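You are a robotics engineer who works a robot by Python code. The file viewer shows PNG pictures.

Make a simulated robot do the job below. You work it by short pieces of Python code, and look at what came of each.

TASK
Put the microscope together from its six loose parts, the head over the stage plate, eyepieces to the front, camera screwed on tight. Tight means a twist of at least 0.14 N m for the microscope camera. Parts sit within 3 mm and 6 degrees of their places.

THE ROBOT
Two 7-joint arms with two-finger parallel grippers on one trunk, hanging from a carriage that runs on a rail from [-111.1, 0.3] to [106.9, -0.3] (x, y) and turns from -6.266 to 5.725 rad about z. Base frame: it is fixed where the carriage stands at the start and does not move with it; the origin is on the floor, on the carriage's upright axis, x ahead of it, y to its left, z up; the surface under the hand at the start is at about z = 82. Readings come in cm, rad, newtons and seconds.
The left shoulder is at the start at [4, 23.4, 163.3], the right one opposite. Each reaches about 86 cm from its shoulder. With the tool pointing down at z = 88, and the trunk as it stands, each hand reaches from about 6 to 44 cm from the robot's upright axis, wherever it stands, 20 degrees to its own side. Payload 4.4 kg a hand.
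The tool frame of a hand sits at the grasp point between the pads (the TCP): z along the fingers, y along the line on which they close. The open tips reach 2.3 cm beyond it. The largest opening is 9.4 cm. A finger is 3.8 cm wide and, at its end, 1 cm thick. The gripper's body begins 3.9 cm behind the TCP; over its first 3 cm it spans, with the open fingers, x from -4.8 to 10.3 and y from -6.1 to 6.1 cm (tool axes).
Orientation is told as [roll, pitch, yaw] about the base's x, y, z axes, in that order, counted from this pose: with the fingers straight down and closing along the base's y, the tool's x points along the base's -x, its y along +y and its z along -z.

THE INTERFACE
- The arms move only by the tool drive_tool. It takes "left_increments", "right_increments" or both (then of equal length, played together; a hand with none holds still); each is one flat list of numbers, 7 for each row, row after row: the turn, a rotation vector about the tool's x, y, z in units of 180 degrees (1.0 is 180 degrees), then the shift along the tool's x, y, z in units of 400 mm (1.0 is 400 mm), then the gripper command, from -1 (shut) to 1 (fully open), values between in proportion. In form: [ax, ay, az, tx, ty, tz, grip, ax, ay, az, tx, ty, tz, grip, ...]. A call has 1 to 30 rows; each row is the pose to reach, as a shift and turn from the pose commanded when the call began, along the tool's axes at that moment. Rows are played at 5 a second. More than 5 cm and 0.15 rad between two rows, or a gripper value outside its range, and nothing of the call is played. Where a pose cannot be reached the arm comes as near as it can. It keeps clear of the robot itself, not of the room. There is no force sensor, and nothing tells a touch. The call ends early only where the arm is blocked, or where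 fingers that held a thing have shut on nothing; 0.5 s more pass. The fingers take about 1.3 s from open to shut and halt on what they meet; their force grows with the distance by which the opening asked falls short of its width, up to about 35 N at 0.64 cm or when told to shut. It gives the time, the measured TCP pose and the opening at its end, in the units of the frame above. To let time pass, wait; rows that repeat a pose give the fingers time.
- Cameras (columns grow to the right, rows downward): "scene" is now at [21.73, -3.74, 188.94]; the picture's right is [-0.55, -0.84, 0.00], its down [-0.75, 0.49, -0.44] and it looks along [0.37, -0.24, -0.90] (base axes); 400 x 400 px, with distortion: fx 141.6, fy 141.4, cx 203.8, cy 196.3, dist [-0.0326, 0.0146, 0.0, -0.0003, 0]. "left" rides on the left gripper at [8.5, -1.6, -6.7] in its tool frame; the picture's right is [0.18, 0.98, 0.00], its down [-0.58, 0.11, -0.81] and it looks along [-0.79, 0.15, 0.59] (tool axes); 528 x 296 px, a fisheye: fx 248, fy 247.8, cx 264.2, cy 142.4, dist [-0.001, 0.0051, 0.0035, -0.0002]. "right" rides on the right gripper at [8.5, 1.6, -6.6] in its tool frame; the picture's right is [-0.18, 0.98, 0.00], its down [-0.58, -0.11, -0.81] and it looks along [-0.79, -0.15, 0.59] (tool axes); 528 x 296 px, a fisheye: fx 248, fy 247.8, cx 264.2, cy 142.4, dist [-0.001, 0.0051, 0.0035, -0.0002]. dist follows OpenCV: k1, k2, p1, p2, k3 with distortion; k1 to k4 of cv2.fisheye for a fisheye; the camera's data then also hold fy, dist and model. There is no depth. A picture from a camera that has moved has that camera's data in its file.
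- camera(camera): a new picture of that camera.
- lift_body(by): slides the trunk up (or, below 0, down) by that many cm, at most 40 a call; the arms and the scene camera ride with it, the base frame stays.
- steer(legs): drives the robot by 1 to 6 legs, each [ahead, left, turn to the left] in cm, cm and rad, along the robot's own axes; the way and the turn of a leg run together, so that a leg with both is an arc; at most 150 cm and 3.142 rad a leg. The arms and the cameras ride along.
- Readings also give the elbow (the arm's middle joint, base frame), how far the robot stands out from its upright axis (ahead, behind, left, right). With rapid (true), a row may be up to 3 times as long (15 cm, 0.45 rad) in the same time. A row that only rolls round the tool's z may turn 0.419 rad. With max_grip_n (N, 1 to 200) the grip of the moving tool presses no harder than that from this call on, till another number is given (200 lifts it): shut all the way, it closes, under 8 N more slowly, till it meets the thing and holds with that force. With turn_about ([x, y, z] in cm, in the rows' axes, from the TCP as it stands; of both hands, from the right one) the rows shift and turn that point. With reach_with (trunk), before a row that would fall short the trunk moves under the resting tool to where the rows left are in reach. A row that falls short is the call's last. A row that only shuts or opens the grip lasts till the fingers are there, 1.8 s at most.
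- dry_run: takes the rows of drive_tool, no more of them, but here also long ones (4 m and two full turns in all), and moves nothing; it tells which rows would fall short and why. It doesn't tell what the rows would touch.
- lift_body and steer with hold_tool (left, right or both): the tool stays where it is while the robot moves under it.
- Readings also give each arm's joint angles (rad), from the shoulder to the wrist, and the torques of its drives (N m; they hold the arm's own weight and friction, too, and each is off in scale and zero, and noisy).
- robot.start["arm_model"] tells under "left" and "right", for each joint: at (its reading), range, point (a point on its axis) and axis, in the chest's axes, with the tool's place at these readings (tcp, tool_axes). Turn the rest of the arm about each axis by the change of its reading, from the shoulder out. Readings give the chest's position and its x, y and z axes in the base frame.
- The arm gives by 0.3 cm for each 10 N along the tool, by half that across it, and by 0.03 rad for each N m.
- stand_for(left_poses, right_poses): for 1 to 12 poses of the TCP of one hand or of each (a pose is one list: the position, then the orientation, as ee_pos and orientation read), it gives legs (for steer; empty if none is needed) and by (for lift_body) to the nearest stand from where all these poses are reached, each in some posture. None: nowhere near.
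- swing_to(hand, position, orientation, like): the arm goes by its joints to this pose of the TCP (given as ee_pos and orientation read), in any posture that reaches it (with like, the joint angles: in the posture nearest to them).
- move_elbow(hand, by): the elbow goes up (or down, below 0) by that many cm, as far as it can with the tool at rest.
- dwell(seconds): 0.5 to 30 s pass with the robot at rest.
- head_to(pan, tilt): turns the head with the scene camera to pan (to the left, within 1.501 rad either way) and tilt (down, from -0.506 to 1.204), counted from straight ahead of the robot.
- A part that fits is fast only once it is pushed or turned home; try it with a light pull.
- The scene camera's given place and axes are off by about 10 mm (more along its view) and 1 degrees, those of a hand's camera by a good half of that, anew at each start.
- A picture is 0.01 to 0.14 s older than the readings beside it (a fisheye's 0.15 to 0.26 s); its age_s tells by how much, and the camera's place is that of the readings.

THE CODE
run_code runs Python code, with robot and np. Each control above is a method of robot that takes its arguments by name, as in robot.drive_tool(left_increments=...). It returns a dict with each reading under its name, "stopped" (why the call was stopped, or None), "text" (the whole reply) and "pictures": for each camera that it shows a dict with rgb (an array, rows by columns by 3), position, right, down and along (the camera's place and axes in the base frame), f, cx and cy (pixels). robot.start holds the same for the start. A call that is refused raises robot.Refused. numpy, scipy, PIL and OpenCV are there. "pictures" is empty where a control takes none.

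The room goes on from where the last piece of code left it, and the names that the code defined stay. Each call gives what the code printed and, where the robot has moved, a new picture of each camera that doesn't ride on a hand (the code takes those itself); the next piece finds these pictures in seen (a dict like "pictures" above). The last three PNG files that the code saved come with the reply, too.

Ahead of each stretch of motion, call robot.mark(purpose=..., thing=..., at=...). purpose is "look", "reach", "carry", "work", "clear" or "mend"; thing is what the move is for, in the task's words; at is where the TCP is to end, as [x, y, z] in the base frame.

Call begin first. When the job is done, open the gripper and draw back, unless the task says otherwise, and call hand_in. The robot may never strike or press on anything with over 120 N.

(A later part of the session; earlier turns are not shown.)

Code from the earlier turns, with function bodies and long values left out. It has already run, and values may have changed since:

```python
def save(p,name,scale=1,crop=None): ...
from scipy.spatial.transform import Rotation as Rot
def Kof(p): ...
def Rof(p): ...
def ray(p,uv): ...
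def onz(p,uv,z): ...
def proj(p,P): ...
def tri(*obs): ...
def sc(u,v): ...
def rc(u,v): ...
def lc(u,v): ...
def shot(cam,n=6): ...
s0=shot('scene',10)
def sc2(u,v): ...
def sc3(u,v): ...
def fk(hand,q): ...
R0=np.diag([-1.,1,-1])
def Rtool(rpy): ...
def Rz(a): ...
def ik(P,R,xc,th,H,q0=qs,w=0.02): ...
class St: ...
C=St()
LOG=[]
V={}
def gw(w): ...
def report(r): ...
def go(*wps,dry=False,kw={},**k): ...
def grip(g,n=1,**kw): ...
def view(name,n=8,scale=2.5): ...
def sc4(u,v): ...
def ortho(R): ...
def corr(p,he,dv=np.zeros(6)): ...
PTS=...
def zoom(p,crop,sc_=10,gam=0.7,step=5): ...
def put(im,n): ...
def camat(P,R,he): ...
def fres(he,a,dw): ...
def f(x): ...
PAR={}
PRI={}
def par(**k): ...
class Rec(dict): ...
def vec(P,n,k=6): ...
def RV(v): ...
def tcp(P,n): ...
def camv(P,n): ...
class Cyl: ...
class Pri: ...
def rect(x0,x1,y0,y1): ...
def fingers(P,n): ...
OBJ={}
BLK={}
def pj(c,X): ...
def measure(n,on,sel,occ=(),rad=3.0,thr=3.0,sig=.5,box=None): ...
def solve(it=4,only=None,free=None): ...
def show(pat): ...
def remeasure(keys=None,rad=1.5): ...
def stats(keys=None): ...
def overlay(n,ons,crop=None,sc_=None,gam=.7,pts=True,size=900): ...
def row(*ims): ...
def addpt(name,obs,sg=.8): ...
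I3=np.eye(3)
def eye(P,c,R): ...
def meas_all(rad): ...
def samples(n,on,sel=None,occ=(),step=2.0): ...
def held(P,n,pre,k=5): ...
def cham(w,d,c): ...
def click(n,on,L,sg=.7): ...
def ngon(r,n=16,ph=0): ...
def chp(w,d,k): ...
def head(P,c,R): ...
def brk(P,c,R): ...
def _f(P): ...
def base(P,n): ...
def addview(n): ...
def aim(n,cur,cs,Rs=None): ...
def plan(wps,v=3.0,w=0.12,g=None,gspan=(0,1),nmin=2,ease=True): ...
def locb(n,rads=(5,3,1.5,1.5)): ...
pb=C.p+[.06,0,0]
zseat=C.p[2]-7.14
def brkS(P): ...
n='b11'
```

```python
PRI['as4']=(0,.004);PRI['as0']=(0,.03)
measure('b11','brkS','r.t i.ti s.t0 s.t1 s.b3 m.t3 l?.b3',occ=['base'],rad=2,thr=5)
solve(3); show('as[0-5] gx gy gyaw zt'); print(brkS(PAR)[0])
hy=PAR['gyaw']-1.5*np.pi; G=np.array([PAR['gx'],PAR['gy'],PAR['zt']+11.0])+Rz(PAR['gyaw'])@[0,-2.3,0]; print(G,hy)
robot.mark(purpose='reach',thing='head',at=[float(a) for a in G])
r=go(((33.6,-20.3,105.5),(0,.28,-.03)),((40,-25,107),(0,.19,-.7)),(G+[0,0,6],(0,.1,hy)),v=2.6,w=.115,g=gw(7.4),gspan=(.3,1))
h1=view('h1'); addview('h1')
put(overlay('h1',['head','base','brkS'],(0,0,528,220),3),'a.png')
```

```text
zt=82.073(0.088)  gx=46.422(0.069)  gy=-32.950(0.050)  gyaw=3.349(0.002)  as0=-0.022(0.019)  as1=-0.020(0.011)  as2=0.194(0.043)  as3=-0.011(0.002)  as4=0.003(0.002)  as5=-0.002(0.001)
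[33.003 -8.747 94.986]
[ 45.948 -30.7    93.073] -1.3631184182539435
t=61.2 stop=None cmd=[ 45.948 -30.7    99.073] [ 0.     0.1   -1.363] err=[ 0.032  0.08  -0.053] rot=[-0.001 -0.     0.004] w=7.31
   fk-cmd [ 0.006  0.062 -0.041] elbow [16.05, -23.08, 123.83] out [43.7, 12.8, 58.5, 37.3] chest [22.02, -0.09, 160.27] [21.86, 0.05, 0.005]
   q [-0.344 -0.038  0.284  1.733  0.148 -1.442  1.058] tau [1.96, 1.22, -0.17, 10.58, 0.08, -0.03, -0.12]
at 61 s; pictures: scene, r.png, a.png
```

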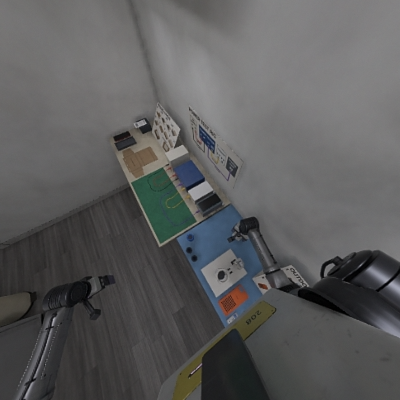

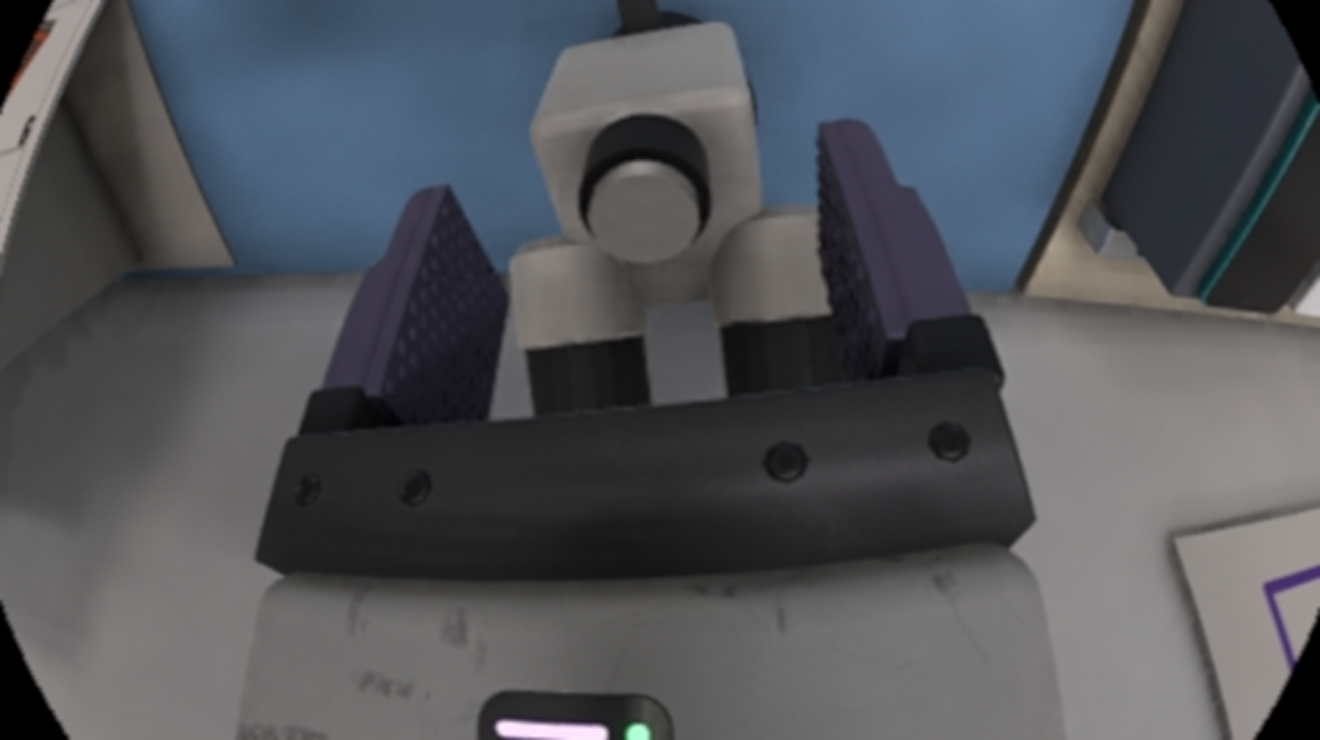

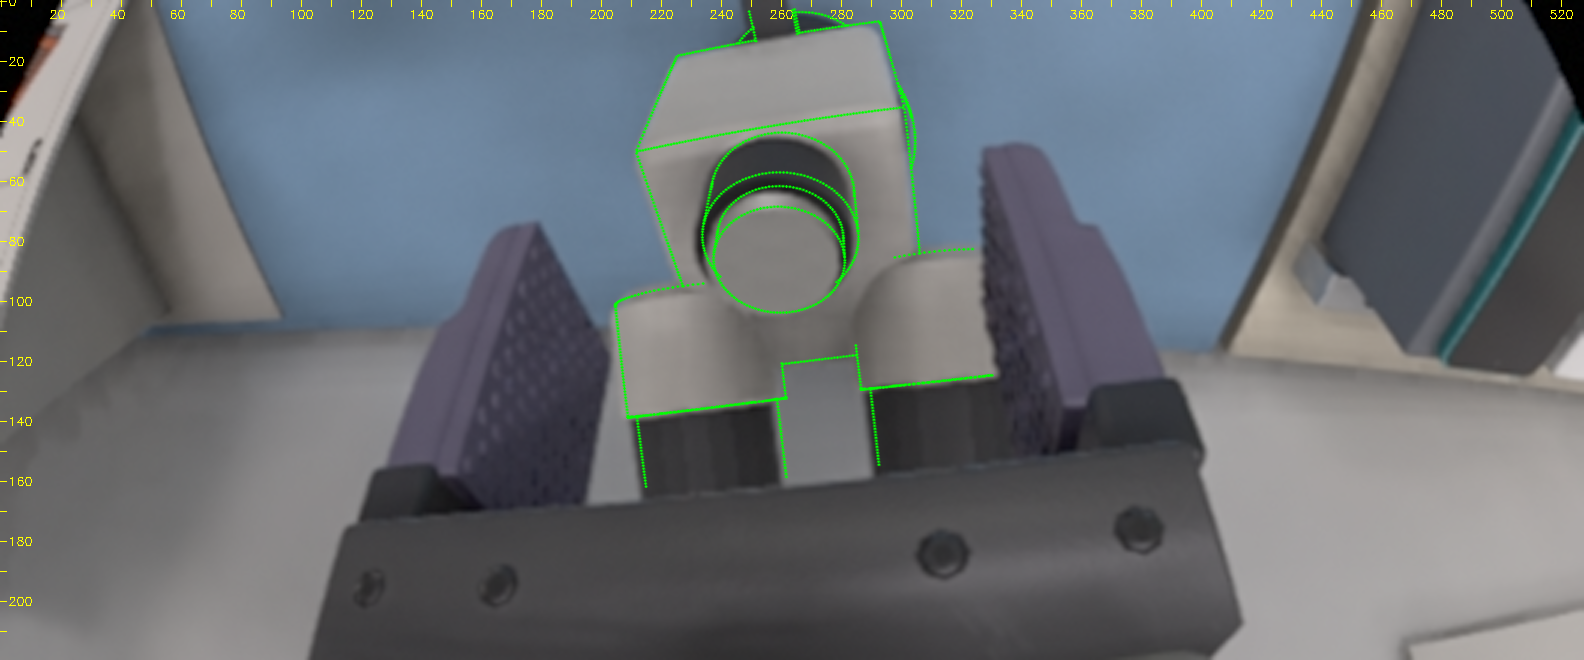

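```python
PAR['gph']=13.25
HS2='!o.b !f.* !b.* p.b p.s? s.b t?.s? t?.b !u?.s? k.t1 k.t3'
for rad in (3,2,1.5):
    measure('h1','head',HS2,rad=rad,thr=4); solve(3,only=None if rad<2.5 else [('h1','head')],free=None if rad<2.5 else 'vh1_*')
stats([k for k in BLK if 'head' in k]); show('he? g* vh1_*')
hy=PAR['gyaw']-1.5*np.pi; G=np.array([PAR['gx'],PAR['gy'],PAR['zt']+11.0])+Rz(PAR['gyaw'])@[0,-2.3,0]
p,o=aim('h1',tcp(PAR,'h1'),G,Rtool((0,.1,hy))); print(p,o)
r=go((p,o),v=1.7,ease=False)
if abs(r['right_ee_pos'][2]-C.p[2])<.25: r=grip(-1)
h2=view('h2'); addview('h2')
put(overlay('h2',['head'],(160,0,370,175),6),'a.png')
```

```text
{'r0/head': (174, 0.51), 'r2/head': (180, 0.41), 'r3/head': (121, 0.22), 'r6/head': (109, 0.57), 'r8/head': (32, 0.51), 'b3/head': (38, 0.3), 'b6/head': (11, 0.28), 'h1/head': (274, 0.7)}
he0=-0.123(0.055)  he1=0.327(0.018)  he2=-1.004(0.112)  he3=-0.006(0.001)  he4=0.002(0.001)  he5=0.004(0.001)  gx=46.405(0.065)  gy=-32.934(0.048)  gyaw=3.346(0.002)  gro=2.655(0.008)  gho=4.776(0.034)  grf=3.404(0.011)  ghf=5.324(0.026)  gw_=2.810(0.007)  gy0=-3.510(0.023)  gy1=3.159(0.036)  ghb=11.368(0.027)  gpy=-1.839(0.026)  gpr=1.552(0.008)  gph=13.223(0.045)  gsr=1.255(0.013)  gsh=13.838(0.060)  gkw=0.616(0.020)  gky=-5.300(0.100)  gk0=4.639(0.068)  gk1=5.443(0.069)  gtx=3.101(0.008)  gty=5.709(0.031)  gtz=14.170(0.033)  gta=0.780(0.006)  gtr=1.876(0.006)  gtri=1.350(2.000)  gtl=2.915(0.019)  gur=2.102(0.010)  gul=5.895(0.300)  vh1_0=0.109(0.065)  vh1_1=0.044(0.057)  vh1_2=-0.040(0.037)  vh1_3=-0.000(0.001)  vh1_4=0.001(0.001)  vh1_5=0.001(0.001)
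[ 45.797 -30.806  93.077] [ 0.002  0.101 -1.37 ]
t=62.7 stop=None cmd=[ 45.797 -30.806  93.077] [ 0.002  0.101 -1.37 ] err=[0.043 0.106 0.193] rot=[-0.005  0.005  0.001] w=7.31
   fk-cmd [0.062 0.007 0.057] elbow [18.09, -23.37, 123.49] out [43.7, 11.4, 58.5, 37.5] chest [22.02, -0.09, 160.27] [21.86, 0.05, 0.005]
   q [-0.29  -0.03   0.29   1.501  0.148 -1.264  1.033] tau [4.04, 1.62, 0.15, 9.06, 0.12, 0.03, -0.11]
t=63.9 stop=None cmd=[ 45.797 -30.806  93.077] [ 0.002  0.101 -1.37 ] err=[0.063 0.126 0.033] rot=[-0.004  0.002  0.004] w=5.8
   fk-cmd [ 0.017 -0.096  0.014] elbow [18.4, -23.38, 123.36] out [43.7, 11.4, 58.5, 37.5] chest [22.03, -0.09, 160.27] [21.86, 0.05, 0.005]
   q [-0.29  -0.028  0.29   1.499  0.148 -1.264  1.033] tau [3.07, 1.6, 0.15, 9.39, 0.09, -0.04, -0.09]
at 64 s; pictures: scene, r.png, a.png
```

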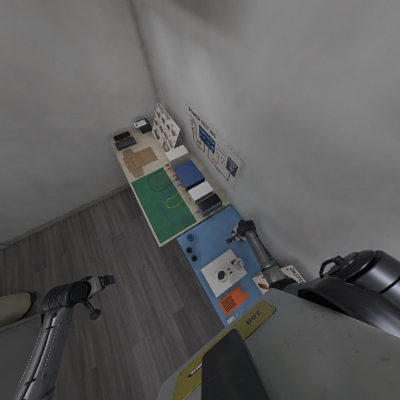

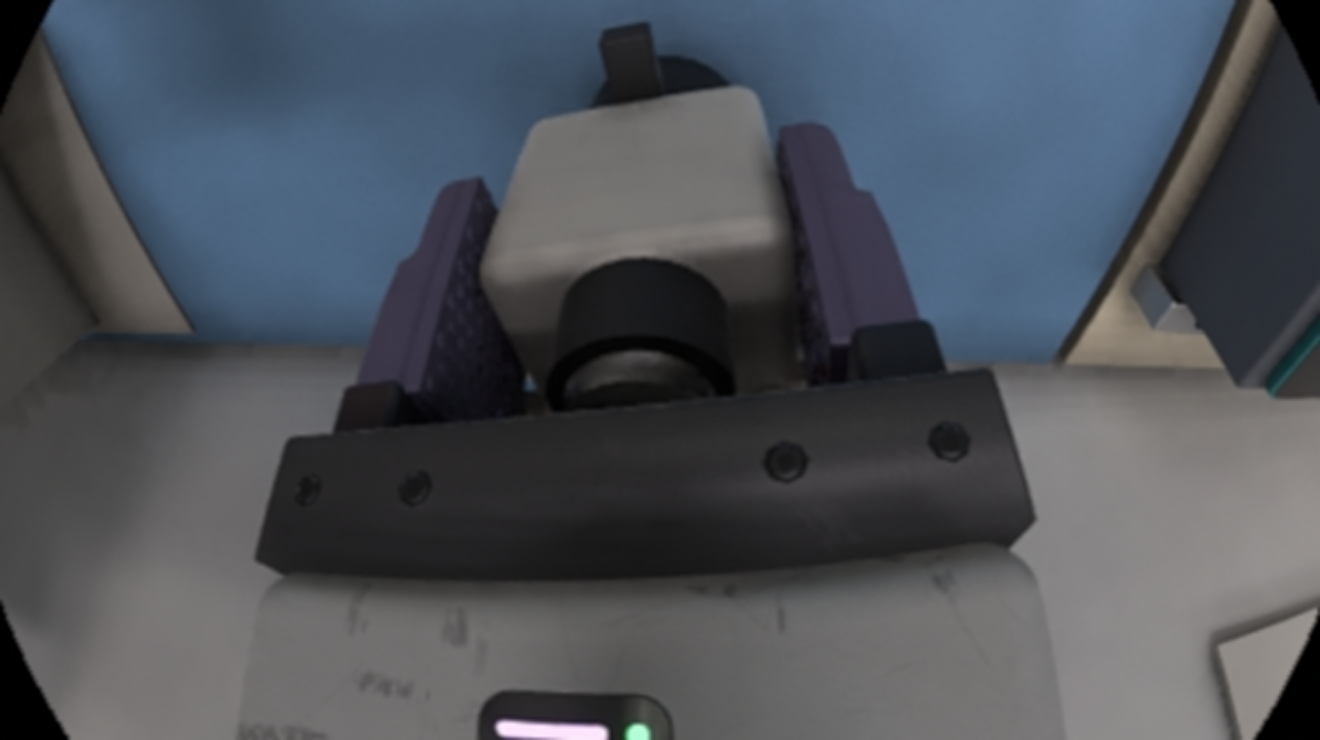

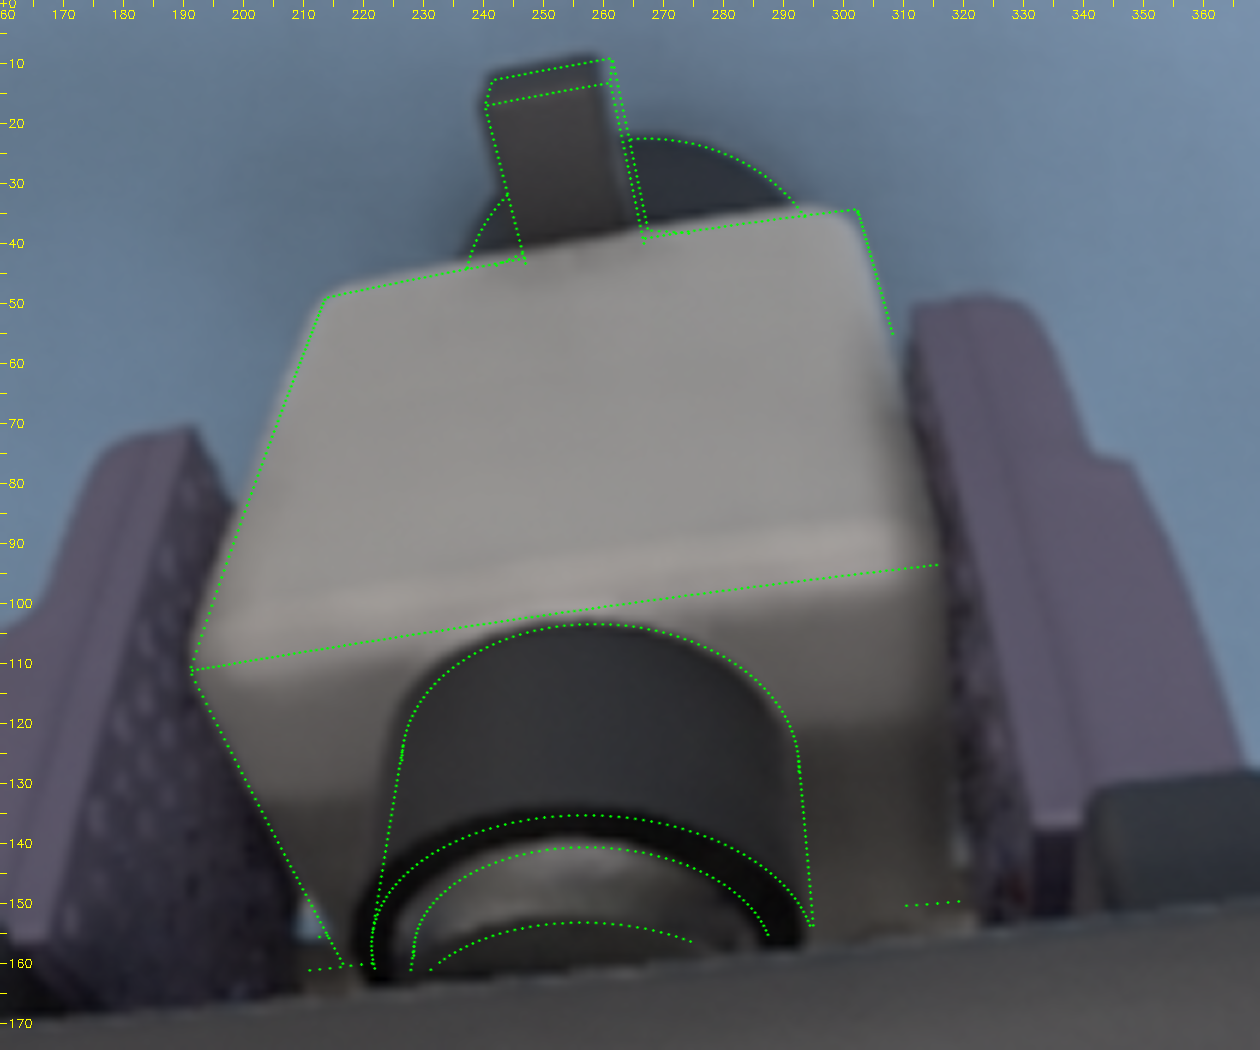

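```python
t,R=tcp(PAR,'h2'); d=R.T@(np.array([PAR['gx'],PAR['gy'],PAR['zt']])-t); rv=Rot.from_matrix(R.T@Rz(PAR['gyaw'])@Rz(np.pi/2)@R0).as_rotvec(); print(d,rv)
for i in range(3): par(**{f'hh{i}':(d[i],.3),f'hh{i+3}':(rv[i],.03)})
def headH(P,n):
    c,R=held(P,n,'hh',6); return c,R@Rz(-np.pi/2)
OBJ['headH']=lambda P,n: head(P,*headH(P,n))
robot.mark(purpose='carry',thing='head',at=[33.0,-11.05,103.2])
r=go(((46,-29.8,98),(0,.1,-1.27)),((46,-20,107),(0,.1,.15)),((40,-11.05,109.8),(0,.1,1.565)),v=2.6,w=.125)
h3=view('h3'); addview('h3')
put(overlay('h3',['headH','brkS','base','e1','e2'],(60,0,528,175),3),'a.png')
```

```text
[-3.389  0.079 10.847] [-0.    -0.097 -0.   ]
t=70.0 stop=None cmd=[ 40.   -11.05 109.8 ] [0.    0.1   1.565] err=[-0.02  0.01  0.06] rot=[-0.002  0.002  0.002] w=5.8
   fk-cmd [-0.05   0.035  0.004] elbow [24.29, -38.01, 125.6] out [43.7, 9.4, 58.5, 45.6] chest [22.01, -0.07, 160.23] [21.86, 0.05, 0.005]
   q [-0.096  0.468 -1.011  2.128  0.112 -1.768 -0.485] tau [6.37, -0.57, 1.49, 14.26, -0.12, -0.08, -0.07]
at 70 s; pictures: scene, r.png, a.png
```

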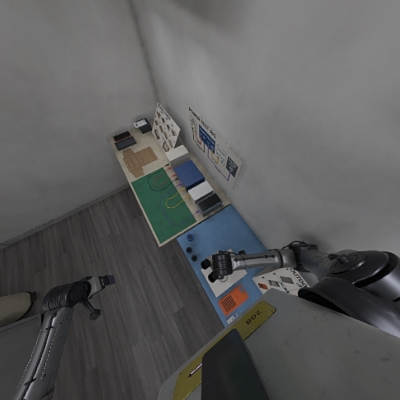

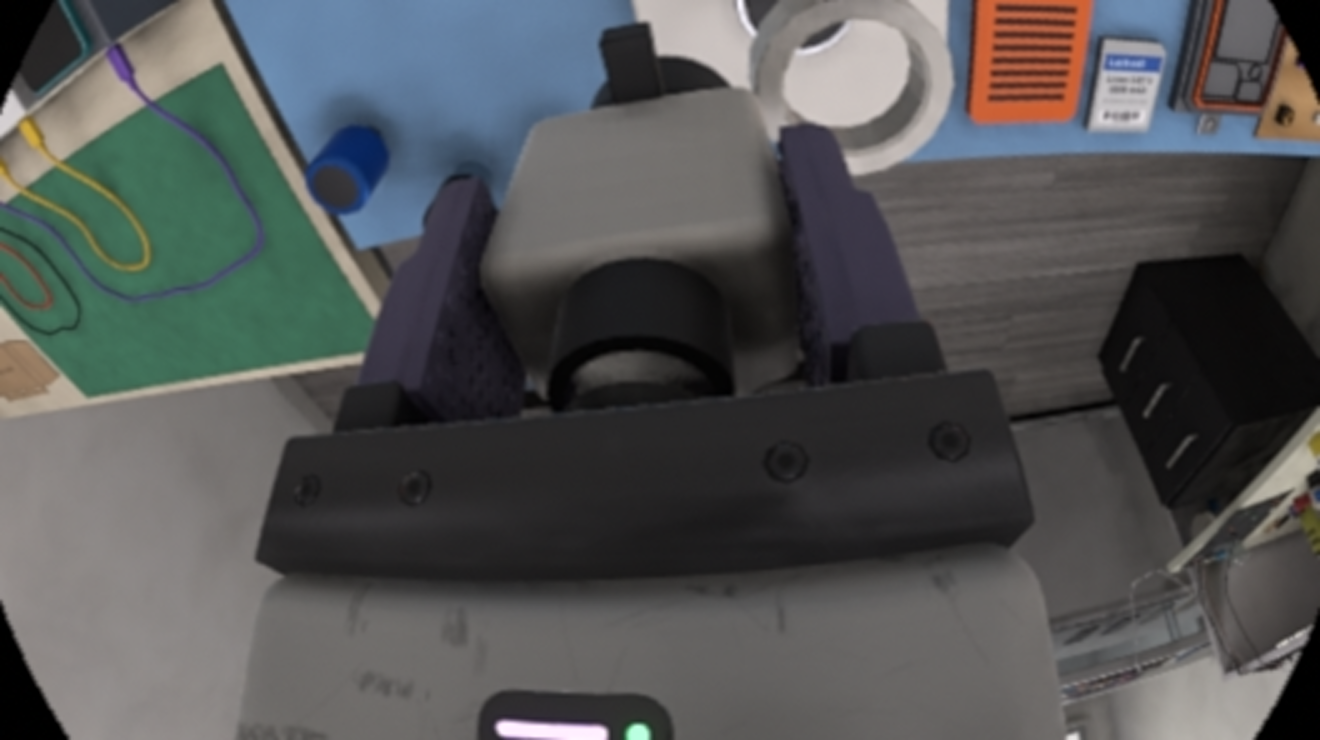

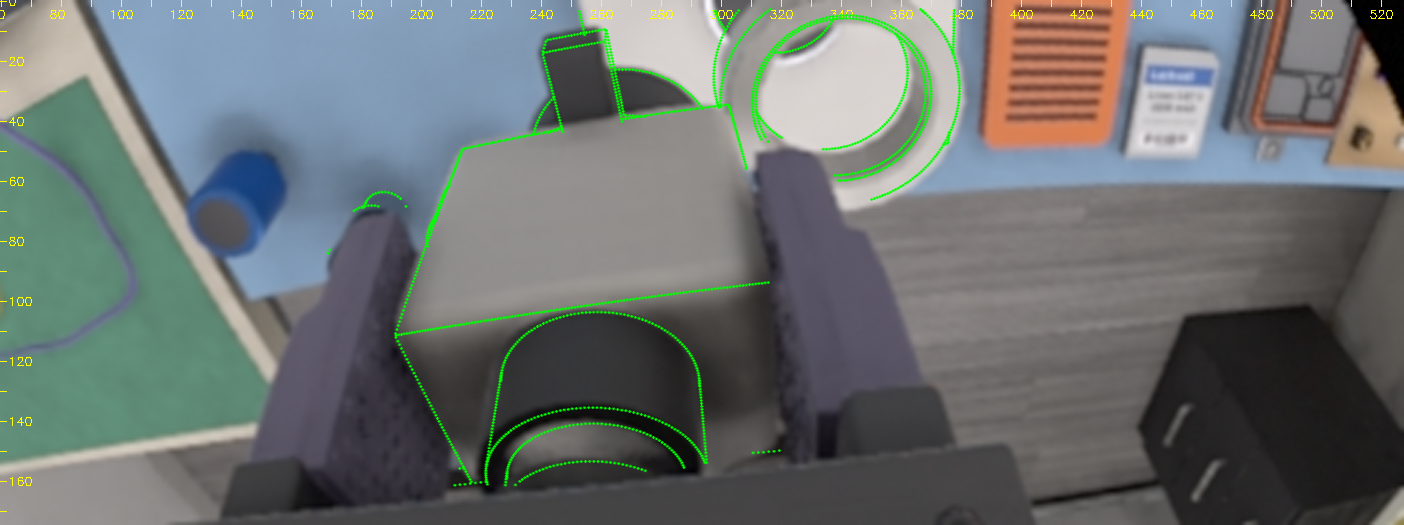

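```python
print('poster',tri((camv(PAR,'h1'),rc(1173,538)),(camv(PAR,'h2'),rc(1215,641))))
print('poster',tri((camv(PAR,'h1'),rc(1173,538)),(camv(PAR,'h2'),rc(1215,641)),(s0,(645/3-.3,508/3-.3))))
print('table back',onz(camv(PAR,'h2'),[rc(300,346),rc(1000,363)],PAR['zt']))
def elbows(P,o,xc,H):
    S=np.array([xc+4,-23.5,H]); W=np.array(P)-16.2*Rtool(o)[:,2]; d=np.linalg.norm(W-S); u=(W-S)/d; a=(37.6**2-32.7**2+d*d)/(2*d); rr=np.sqrt(max(0,37.6**2-a*a))
    e1=np.array([0,0,-1.]);e1-=u*(e1@u);e1/=np.linalg.norm(e1);e2=np.cross(u,e1)
    return round(d,1),[(ang,(S+a*u+rr*(np.cos(np.radians(ang))*e1+np.sin(np.radians(ang))*e2)).round(1)) for ang in (-40,-20,0,20)]
print(elbows(C.p,C.rpy,22,160.3))
for xc in (22,15,8,3):
    for z in (109,103): print(xc,z,elbows((33,-11,z),C.rpy,xc,160.3))
for L in LOG[-12:]: print(L['p'],L['rpy'],L['r']['right_elbow'],L['r']['stands out'][3])
s5=shot('scene',8); save(s5,'s.png',6,(165,190,365,350))
```

```text
poster (array([ 72.431, -45.18 ,  98.653]), [array([-0.18,  0.09]), array([ 0.19, -0.09])])
poster (array([ 74.535, -47.496,  98.157]), [array([-1.88,  3.12]), array([-3.01, -0.57]), array([-0.99, -0.02])])
table back [[ 27.091 -44.746  81.984]
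 [ 64.276 -44.822  81.984]]
(np.float64(39.7), [(-40, array([ 34.2, -41.5, 128.3])), (-20, array([ 25. , -38.5, 125.8])), (0, array([ 16.9, -32.6, 125. ])), (20, array([ 11. , -24.6, 125.8]))])
22 109 (np.float64(38.6), [(-40, array([ 38. , -41.4, 129.5])), (-20, array([ 28.1, -41.6, 127.4])), (0, array([ 18.5, -38.6, 126.7])), (20, array([ 10.3, -32.8, 127.4]))])
22 103 (np.float64(44.1), [(-40, array([ 37.1, -40.4, 128.6])), (-20, array([ 27.8, -40.7, 126.9])), (0, array([ 18.8, -37.9, 126.3])), (20, array([ 11.2, -32.4, 126.9]))])
15 109 (np.float64(40.4), [(-40, array([ 27.1, -41.4, 128.2])), (-20, array([ 18. , -38.4, 125.8])), (0, array([ 10. , -32.6, 124.9])), (20, array([  4.1, -24.7, 125.8]))])
15 103 (np.float64(45.7), [(-40, array([ 26.4, -40.3, 127.5])), (-20, array([ 17.8, -37.6, 125.5])), (0, array([ 10.3, -32.2, 124.8])), (20, array([  4.9, -24.8, 125.5]))])
8 109 (np.float64(43.3), [(-40, array([ 20.1, -39.4, 127.2])), (-20, array([ 12.3, -34.7, 124.4])), (0, array([  5.9, -27.6, 123.4])), (20, array([  1.8, -19. , 124.4]))])
8 103 (np.float64(48.3), [(-40, array([ 19.4, -38.2, 126.5])), (-20, array([ 12. , -33.9, 124.2])), (0, array([  6.1, -27.5, 123.4])), (20, array([  2.3, -19.5, 124.2]))])
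3 109 (np.float64(46.0), [(-40, array([ 16.6, -37.6, 126.8])), (-20, array([  9.7, -32.3, 123.8])), (0, array([  4.3, -24.9, 122.8])), (20, array([  1.1, -16.4, 123.8]))])
3 103 (np.float64(50.7), [(-40, array([ 15.9, -36.4, 126.1])), (-20, array([  9.4, -31.6, 123.7])), (0, array([  4.5, -24.9, 122.8])), (20, array([  1.5, -17. , 123.7]))])
[ 33.461 -20.244 105.927] [-0.007  0.294 -0.006] [8.83, -32.47, 128.02] 39.2
[ 33.461 -20.244 104.327] [-0.007  0.294 -0.006] [9.19, -32.26, 127.63] 39.0
[ 33.461 -20.244 100.787] [-0.007  0.294 -0.006] [9.94, -32.09, 127.27] 38.5
[ 33.461 -20.244  99.537] [-0.007  0.294 -0.006] [9.97, -31.8, 127.21] 38.5
[ 33.461 -20.244 100.487] [-0.007  0.294 -0.006] [9.81, -31.81, 127.25] 38.5
[ 33.461 -20.244 100.737] [-0.007  0.294 -0.006] [9.51, -31.81, 127.09] 38.5
[ 33.461 -20.244 100.087] [-0.007  0.294 -0.006] [9.89, -31.79, 127.42] 38.5
[ 33.461 -20.244 100.687] [-0.007  0.294 -0.006] [9.94, -31.85, 127.43] 38.5
[ 45.948 -30.7    99.073] [ 0.     0.1   -1.363] [16.05, -23.08, 123.83] 37.3
[ 45.797 -30.806  93.077] [ 0.002  0.101 -1.37 ] [18.09, -23.37, 123.49] 37.5
[ 45.797 -30.806  93.077] [ 0.002  0.101 -1.37 ] [18.4, -23.38, 123.36] 37.5
[ 40.   -11.05 109.8 ] [0.    0.1   1.565] [24.29, -38.01, 125.6] 45.6
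at 70 s; pictures: s.png
```

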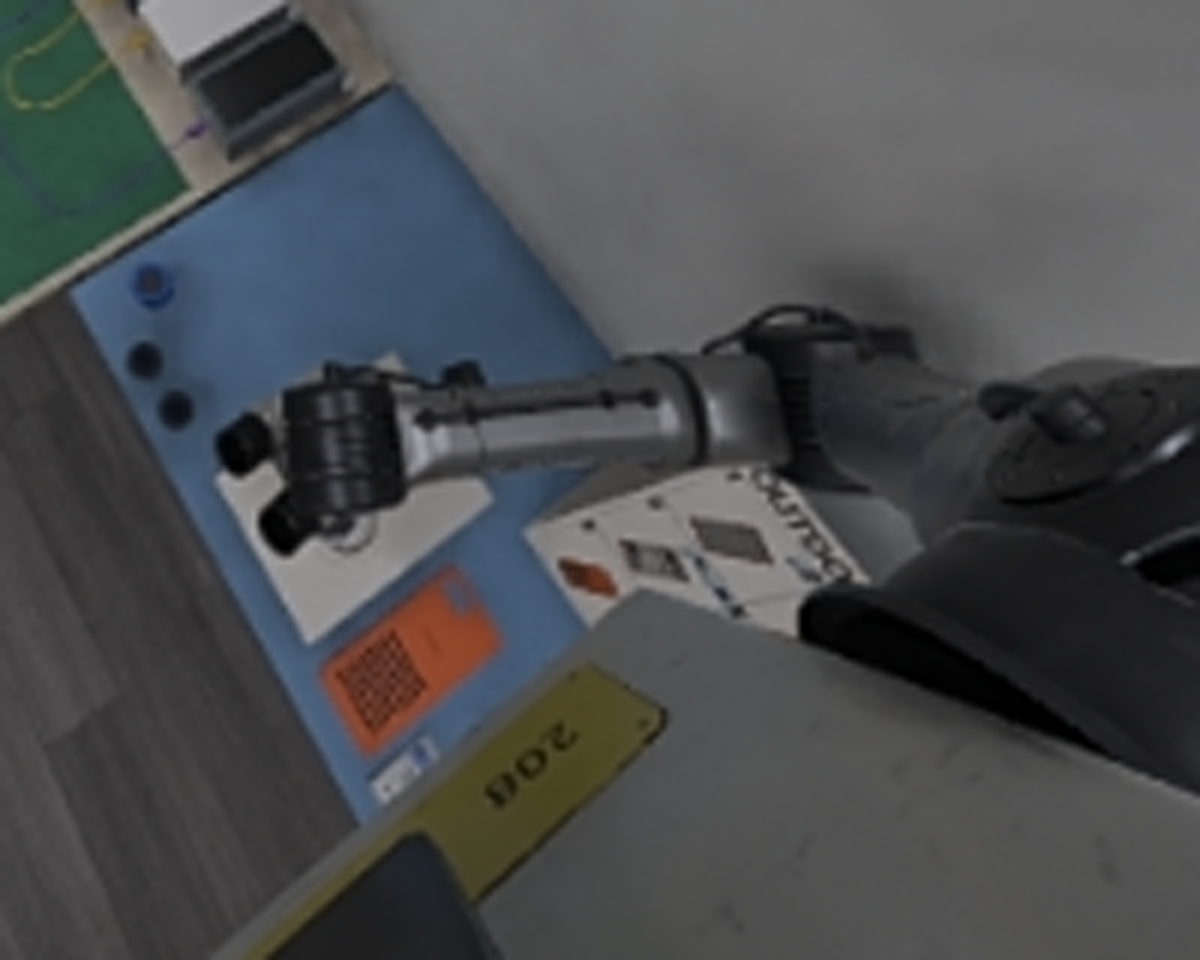

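```python
r=robot.move_elbow(hand='right',by=-1.5); report(r); print(r['text'][:300])
par(mx=62.9,my=-4.3,mr=2.2,mh0=1.0,mh=5.7,mrt=1.6,mrn=1.5)
def mcam(P,c,R): return {'n':Cyl(c,R,0,P['mh0'],P['mrn']),'m':Cyl(c,R,P['mh0'],P['mh'],P['mr']),'l':Cyl(c,R,P['mh']-.1,P['mh']+P['mdt'],P['mrt'])}
par(mdt=(.1,.1))
OBJ['mc']=lambda P,n: mcam(P,[P['mx'],P['my'],P['zt']],I3)
put(row(*[overlay(n,['mc'],sc_=5) for n in ['r2','r3','r7','b1','h3']]),'a.png')
```

```text
t=70.7 stop=None cmd=[ 40.   -11.05 109.8 ] [0.    0.1   1.565] err=[-0.01 -0.02  0.05] rot=[-0.004  0.002 -0.003] w=5.8
   fk-cmd [-0.04   0.014  0.001] elbow [22.8, -37.32, 125.52] out [43.7, 9.4, 58.5, 44.8] chest [22.02, -0.08, 160.23] [21.86, 0.05, 0.005]
   q [-0.14   0.442 -0.958  2.128  0.079 -1.773 -0.538] tau [5.84, -0.09, 0.93, 14.98, 0.1, -0.06, -0.06]
clock: 70.7
left_ee_pos: [60.66, 40.89, 112.47]
left_orientation: [-0.001, -0.002, 0.002]
left_width: 9.37
left_joint angles: [0.037, 0.829, -0.356, 1.738, 0.785, -1.464, 0.365]
left_joint torques: [7.12, 8.79, 5.31, 3.34, 0.02, -0.16, -0.03]
left_elbow: [30.02, 50.19, 134.22]
right_ee_pos: [39.99,
at 71 s; pictures: scene, a.png
```

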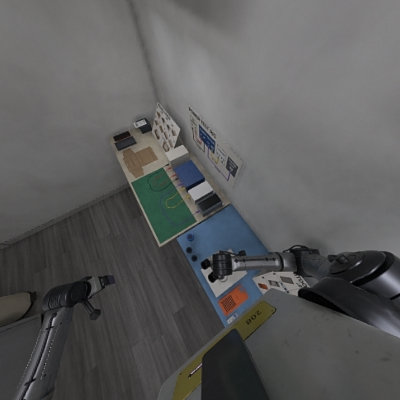

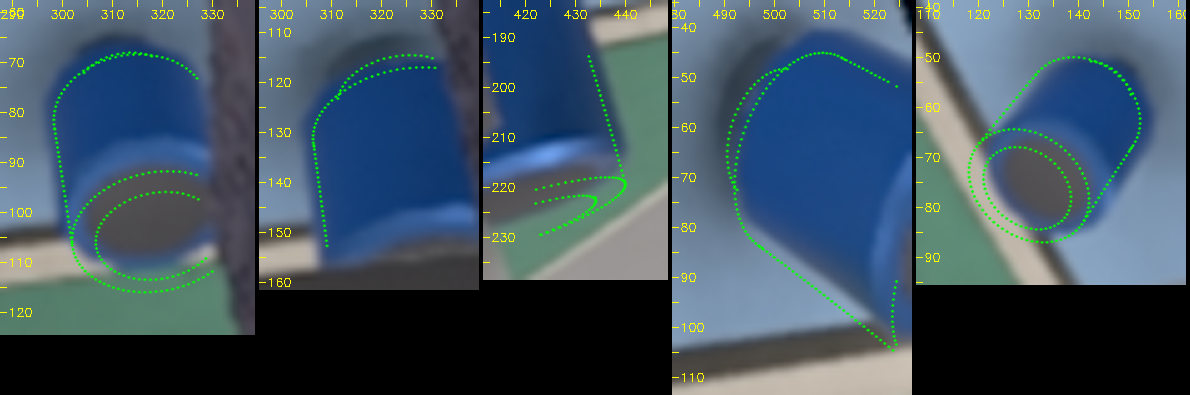

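```python
par(mx=62.7,my=-4.15,mh=5.1,mr=2.25,mh0=1.3,gpr=(1.6,.05),gpr2=(1.6,.1))
PTS['gm2']={'r2':(638,298),'b1':(1043,337),'h3':(222,63)}; addpt('gm2',{a:rc(*b) for a,b in PTS['gm2'].items()},.8)
HH='!o.b k.t1 k.t3 k.b0 b.b0 b.v1 b.v0 p.b s.b'
par(gkw=.57,gky=-5.3)
MS='!m.s? m.b !m.t l.t'
for rad in (4,2.5,1.5):
    for n in ['r2','r3','r7','b1','h3','r0']: measure(n,'mc',MS,rad=rad,thr=3)
    measure('h3','brkS','!r.t i.ti i.bi',occ=['headH'],rad=rad,thr=6); measure('h3','base','b.t?',occ=['headH','brkS'],rad=rad,thr=5)
    measure('h3','headH',HH,rad=min(rad,2.5),thr=4); measure('h2','head',HH,rad=min(rad,2.5),thr=4)
    solve(3,free=None if rad<2 else 'm* vh3_* vh2_* hh?')
remeasure([k for k in BLK if k[0] in('h2','h3') or 'mc' in k]); solve(3)
stats([k for k in BLK if k[0] in('h2','h3') or 'mc' in k]); show('he? m* hh? vh[23]_* as[0-5] zt g*'); print(brkS(PAR)[0]); c,R=headH(PAR,'h3'); print(c,Rot.from_matrix(R).as_rotvec())
put(row(*[overlay(n,['mc'],sc_=5) for n in ['r2','r3','r7','b1','h3']]),'a.png'); put(overlay('h3',['headH','brkS','base'],(185,0,400,170),6),'b.png')
```

```text
{'r2/mc': (67, 0.38), 'r3/mc': (28, 0.42), 'r7/mc': (39, 0.98), 'b1/mc': (48, 0.47), 'h3/mc': (69, 0.5), 'r0/mc': (18, 0.75), 'h3/brkS': (146, 0.32), 'h3/base': (12, 0.25), 'h3/headH': (188, 0.44), 'h2/head': (198, 0.5)}
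he0=-0.101(0.049)  he1=0.335(0.017)  he2=-0.997(0.108)  he3=-0.007(0.000)  he4=0.001(0.001)  he5=0.004(0.001)  zt=81.979(0.110)  gx=46.390(0.058)  gy=-32.937(0.045)  gyaw=3.346(0.002)  gro=2.658(0.008)  gho=4.780(0.034)  grf=3.409(0.011)  ghf=5.151(0.030)  gw_=2.816(0.007)  gy0=-3.454(0.019)  gy1=3.124(0.033)  ghb=11.394(0.026)  gpy=-1.870(0.022)  gpr=1.556(0.006)  gph=13.256(0.029)  gsr=1.258(0.008)  gsh=13.839(0.058)  gkw=0.604(0.006)  gky=-5.334(0.027)  gk0=4.631(0.064)  gk1=5.509(0.048)  gtx=3.100(0.007)  gty=5.692(0.029)  gtz=14.181(0.032)  gta=0.779(0.006)  gtr=1.875(0.006)  gtri=1.350(2.000)  gtl=2.919(0.019)  gur=2.098(0.010)  gul=5.897(0.300)  as0=-0.017(0.018)  as1=-0.024(0.011)  as2=0.156(0.038)  as3=-0.011(0.002)  as4=0.003(0.002)  as5=-0.002(0.001)  vh2_0=0.078(0.057)  vh2_1=-0.078(0.053)  vh2_2=-0.011(0.036)  vh2_3=-0.001(0.001)  vh2_4=0.002(0.001)  vh2_5=-0.001(0.001)  hh0=-3.294(0.053)  hh3=0.001(0.001)  hh1=-0.022(0.020)  hh4=-0.094(0.002)  hh2=10.898(0.112)  hh5=0.001(0.003)  vh3_0=0.072(0.052)  vh3_1=-0.119(0.067)  vh3_2=-0.107(0.045)  vh3_3=-0.001(0.001)  vh3_4=-0.001(0.001)  vh3_5=-0.002(0.001)  mx=62.331(0.072)  my=-4.469(0.044)  mr=2.278(0.009)  mh0=1.281(0.029)  mh=5.300(0.027)  mrt=1.631(0.013)  mrn=1.500(2.000)  mdt=0.107(0.021)  gpr2=1.600(0.000)
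[32.958 -8.742 94.853]
[40.067 -8.996 98.576] [-0.008  0.001 -0.008]
at 71 s; pictures: a.png, b.png
```

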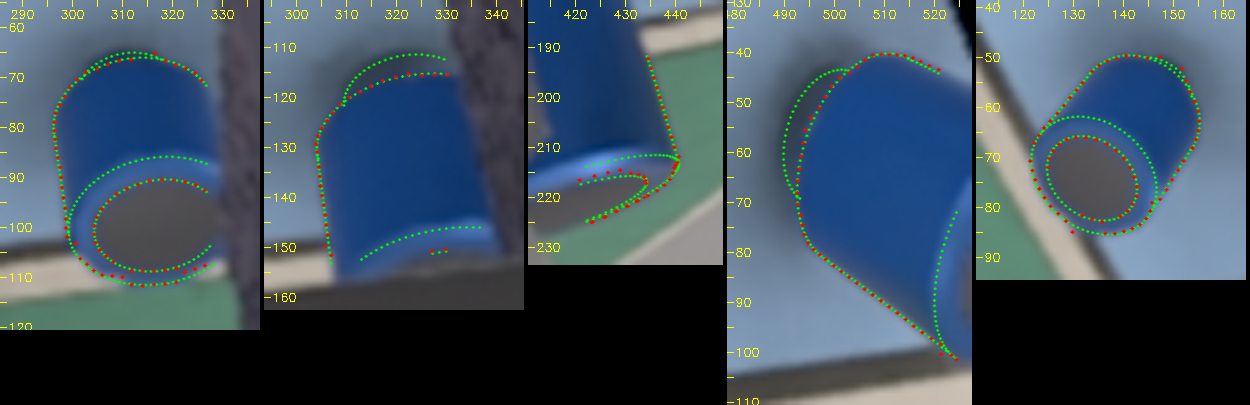

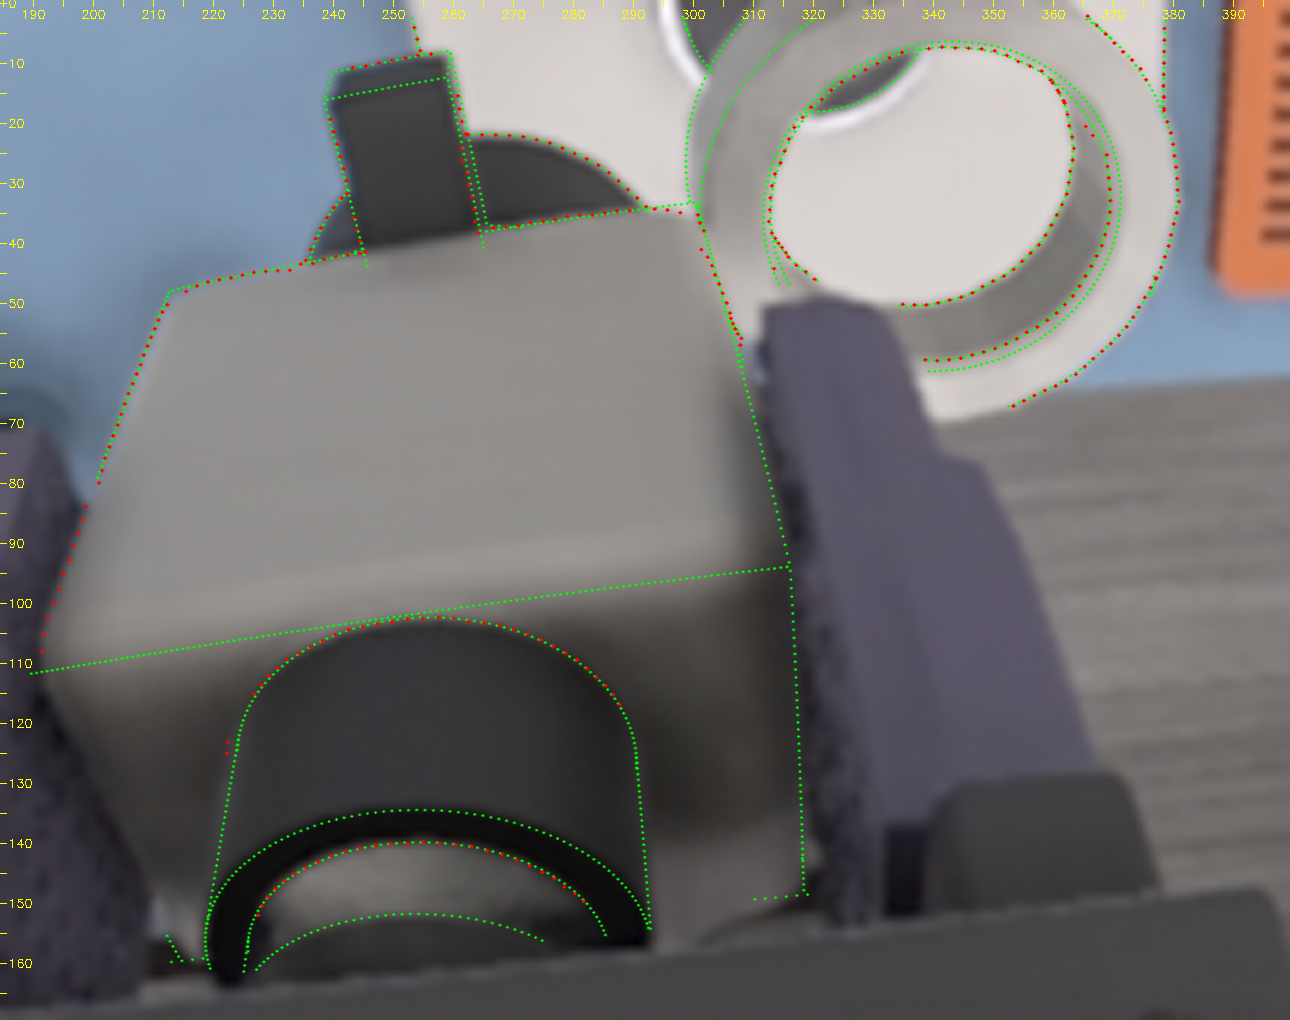

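```python
r=robot.steer(legs=[[-7.1,0,0]]); C.p=C.p+[-7.1,0,0]; report(r)
if r['stopped']: print(r['text'])
h4=view('h4'); addview('h4')
def loch(n,rads=(5,3,1.5,1.5)):
    for rad in rads:
        measure(n,'mc',MS,rad=rad,thr=3,occ=['headH'])
        measure(n,'e1','m.b !m.s? !c.t',occ=['headH','e2'],rad=rad,thr=5);measure(n,'e2','m.b !m.s? !c.t',occ=['headH','e1'],rad=rad,thr=5)
        measure(n,'brkS','!r.t i.ti l?.t1 l?.t3',occ=['headH'],rad=rad,thr=5); measure(n,'base','b.t?',occ=['headH','brkS'],rad=rad,thr=5)
        solve(4,only=[k for k in BLK if k[0]==n],free=f'v{n}_*')
    measure(n,'headH',HH,rad=2,thr=4)
    stats([k for k in BLK if k[0]==n]); c,R=headH(PAR,n); cb,Rb=brkS(PAR); print(tcp(PAR,n)[0],'barrel bottom in ring-top frame',Rb.T@(c-cb)-[0,0,PAR['ah']],Rot.from_matrix(R@Rb.T).as_rotvec())
    BLK.pop((n,'headH'))
    put(overlay(n,['headH','brkS','base','mc','e1','e2'],(70,0,400,170),4),'a.png')
loch('h4')
```

```text
t=72.1 stop=None cmd=[ 32.9  -11.05 109.8 ] [0.    0.1   1.565] err=[0.02 0.11 0.09] rot=[-0.005  0.002 -0.003] w=5.8
   fk-cmd [-0.092  0.002  0.099] elbow [15.98, -37.14, 125.52] out [43.7, 9.4, 58.5, 44.8] chest [14.78, -0.1, 160.3] [15.09, 0.0, 0.005]
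   q [-0.138  0.442 -0.958  2.128  0.08  -1.773 -0.538] tau [5.25, -0.62, 1.19, 14.74, 0.05, -0.05, -0.1]
{'h4/mc': (66, 0.63), 'h4/e1': (17, 0.45), 'h4/e2': (34, 0.64), 'h4/brkS': (56, 0.75), 'h4/base': (51, 0.17), 'h4/headH': (182, 0.64)}
[ 32.948 -11.104 109.877] barrel bottom in ring-top frame [-0.03  -0.256  1.781] [ 0.002  0.001 -0.004]
at 72 s; pictures: scene, r.png, a.png
```

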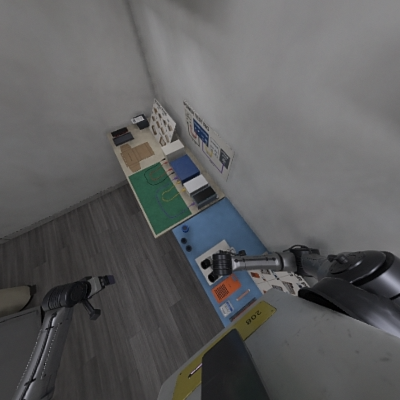

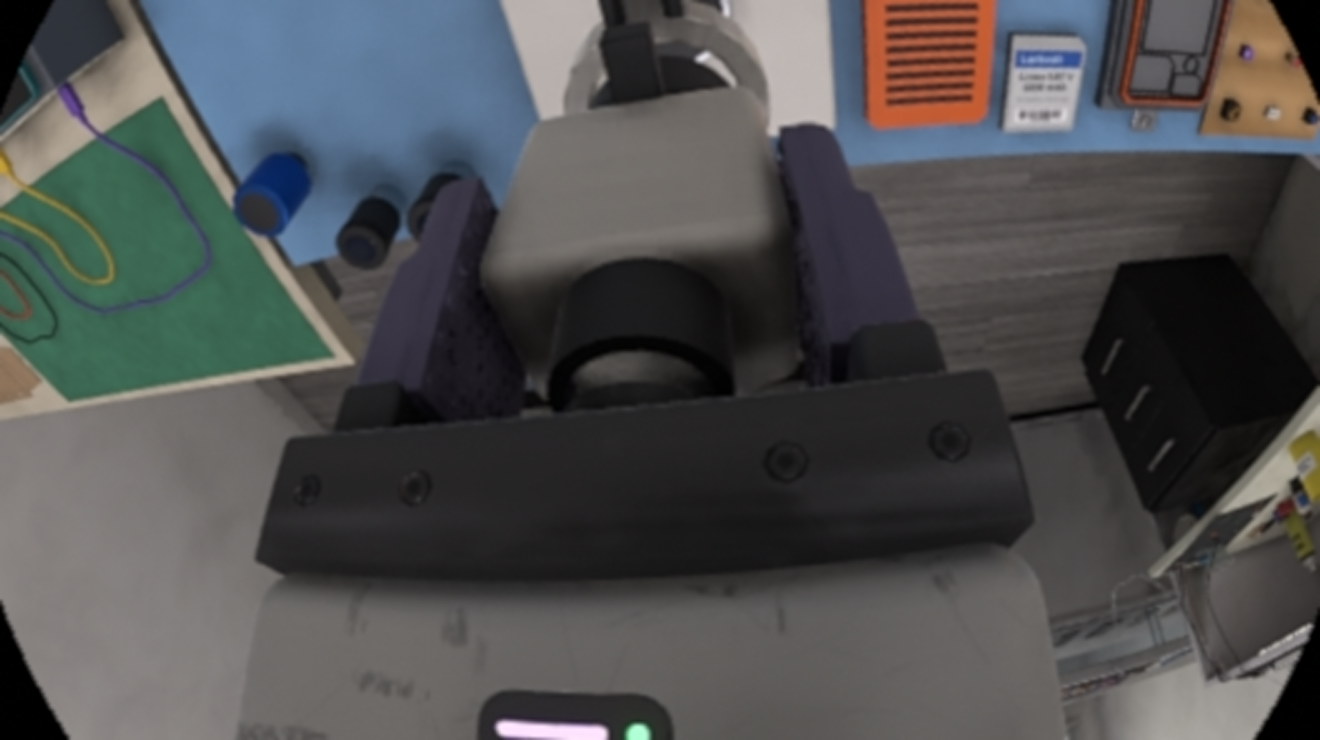

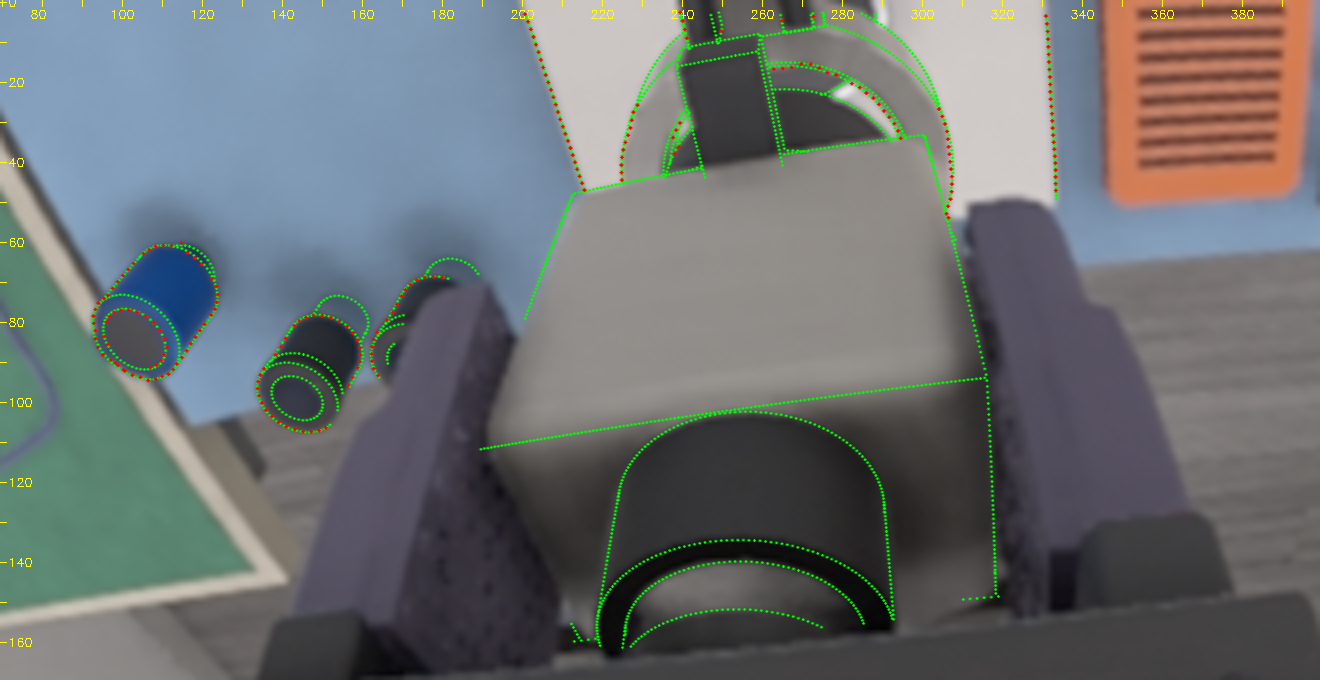

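```python
cb,Rb=brkS(PAR)
p,o=aim('h4',headH(PAR,'h4'),cb+Rb@[0,0,PAR['ah']+.3],Rb); print(p,o)
r=go((p,o),v=.7)
h5=view('h5'); addview('h5'); loch('h5')
put(overlay('h5',['headH','brkS'],(215,0,320,60),11),'b.png')
```

```text
[ 32.925 -10.792 108.32 ] [-0.001  0.102  1.569]
t=73.4 stop=None cmd=[ 32.925 -10.792 108.32 ] [-0.001  0.102  1.569] err=[-0.105 -0.028  0.09 ] rot=[-0.003  0.003 -0.008] w=5.8
   fk-cmd [-0.122 -0.09   0.104] elbow [15.47, -36.93, 125.18] out [43.7, 9.4, 58.5, 44.5] chest [14.74, -0.1, 160.3] [15.06, 0.0, 0.005]
   q [-0.138  0.435 -0.963  2.08   0.073 -1.733 -0.538] tau [5.07, -1.03, 1.0, 14.83, -0.07, 0.02, -0.09]
{'h5/mc': (65, 0.56), 'h5/e1': (13, 0.43), 'h5/e2': (39, 0.79), 'h5/brkS': (58, 0.67), 'h5/base': (55, 0.31), 'h5/headH': (179, 0.73)}
[ 32.897 -10.831 108.513] barrel bottom in ring-top frame [-0.073  0.023  0.418] [ 0.001  0.    -0.004]
at 73 s; pictures: scene, r.png, a.png, b.png
```

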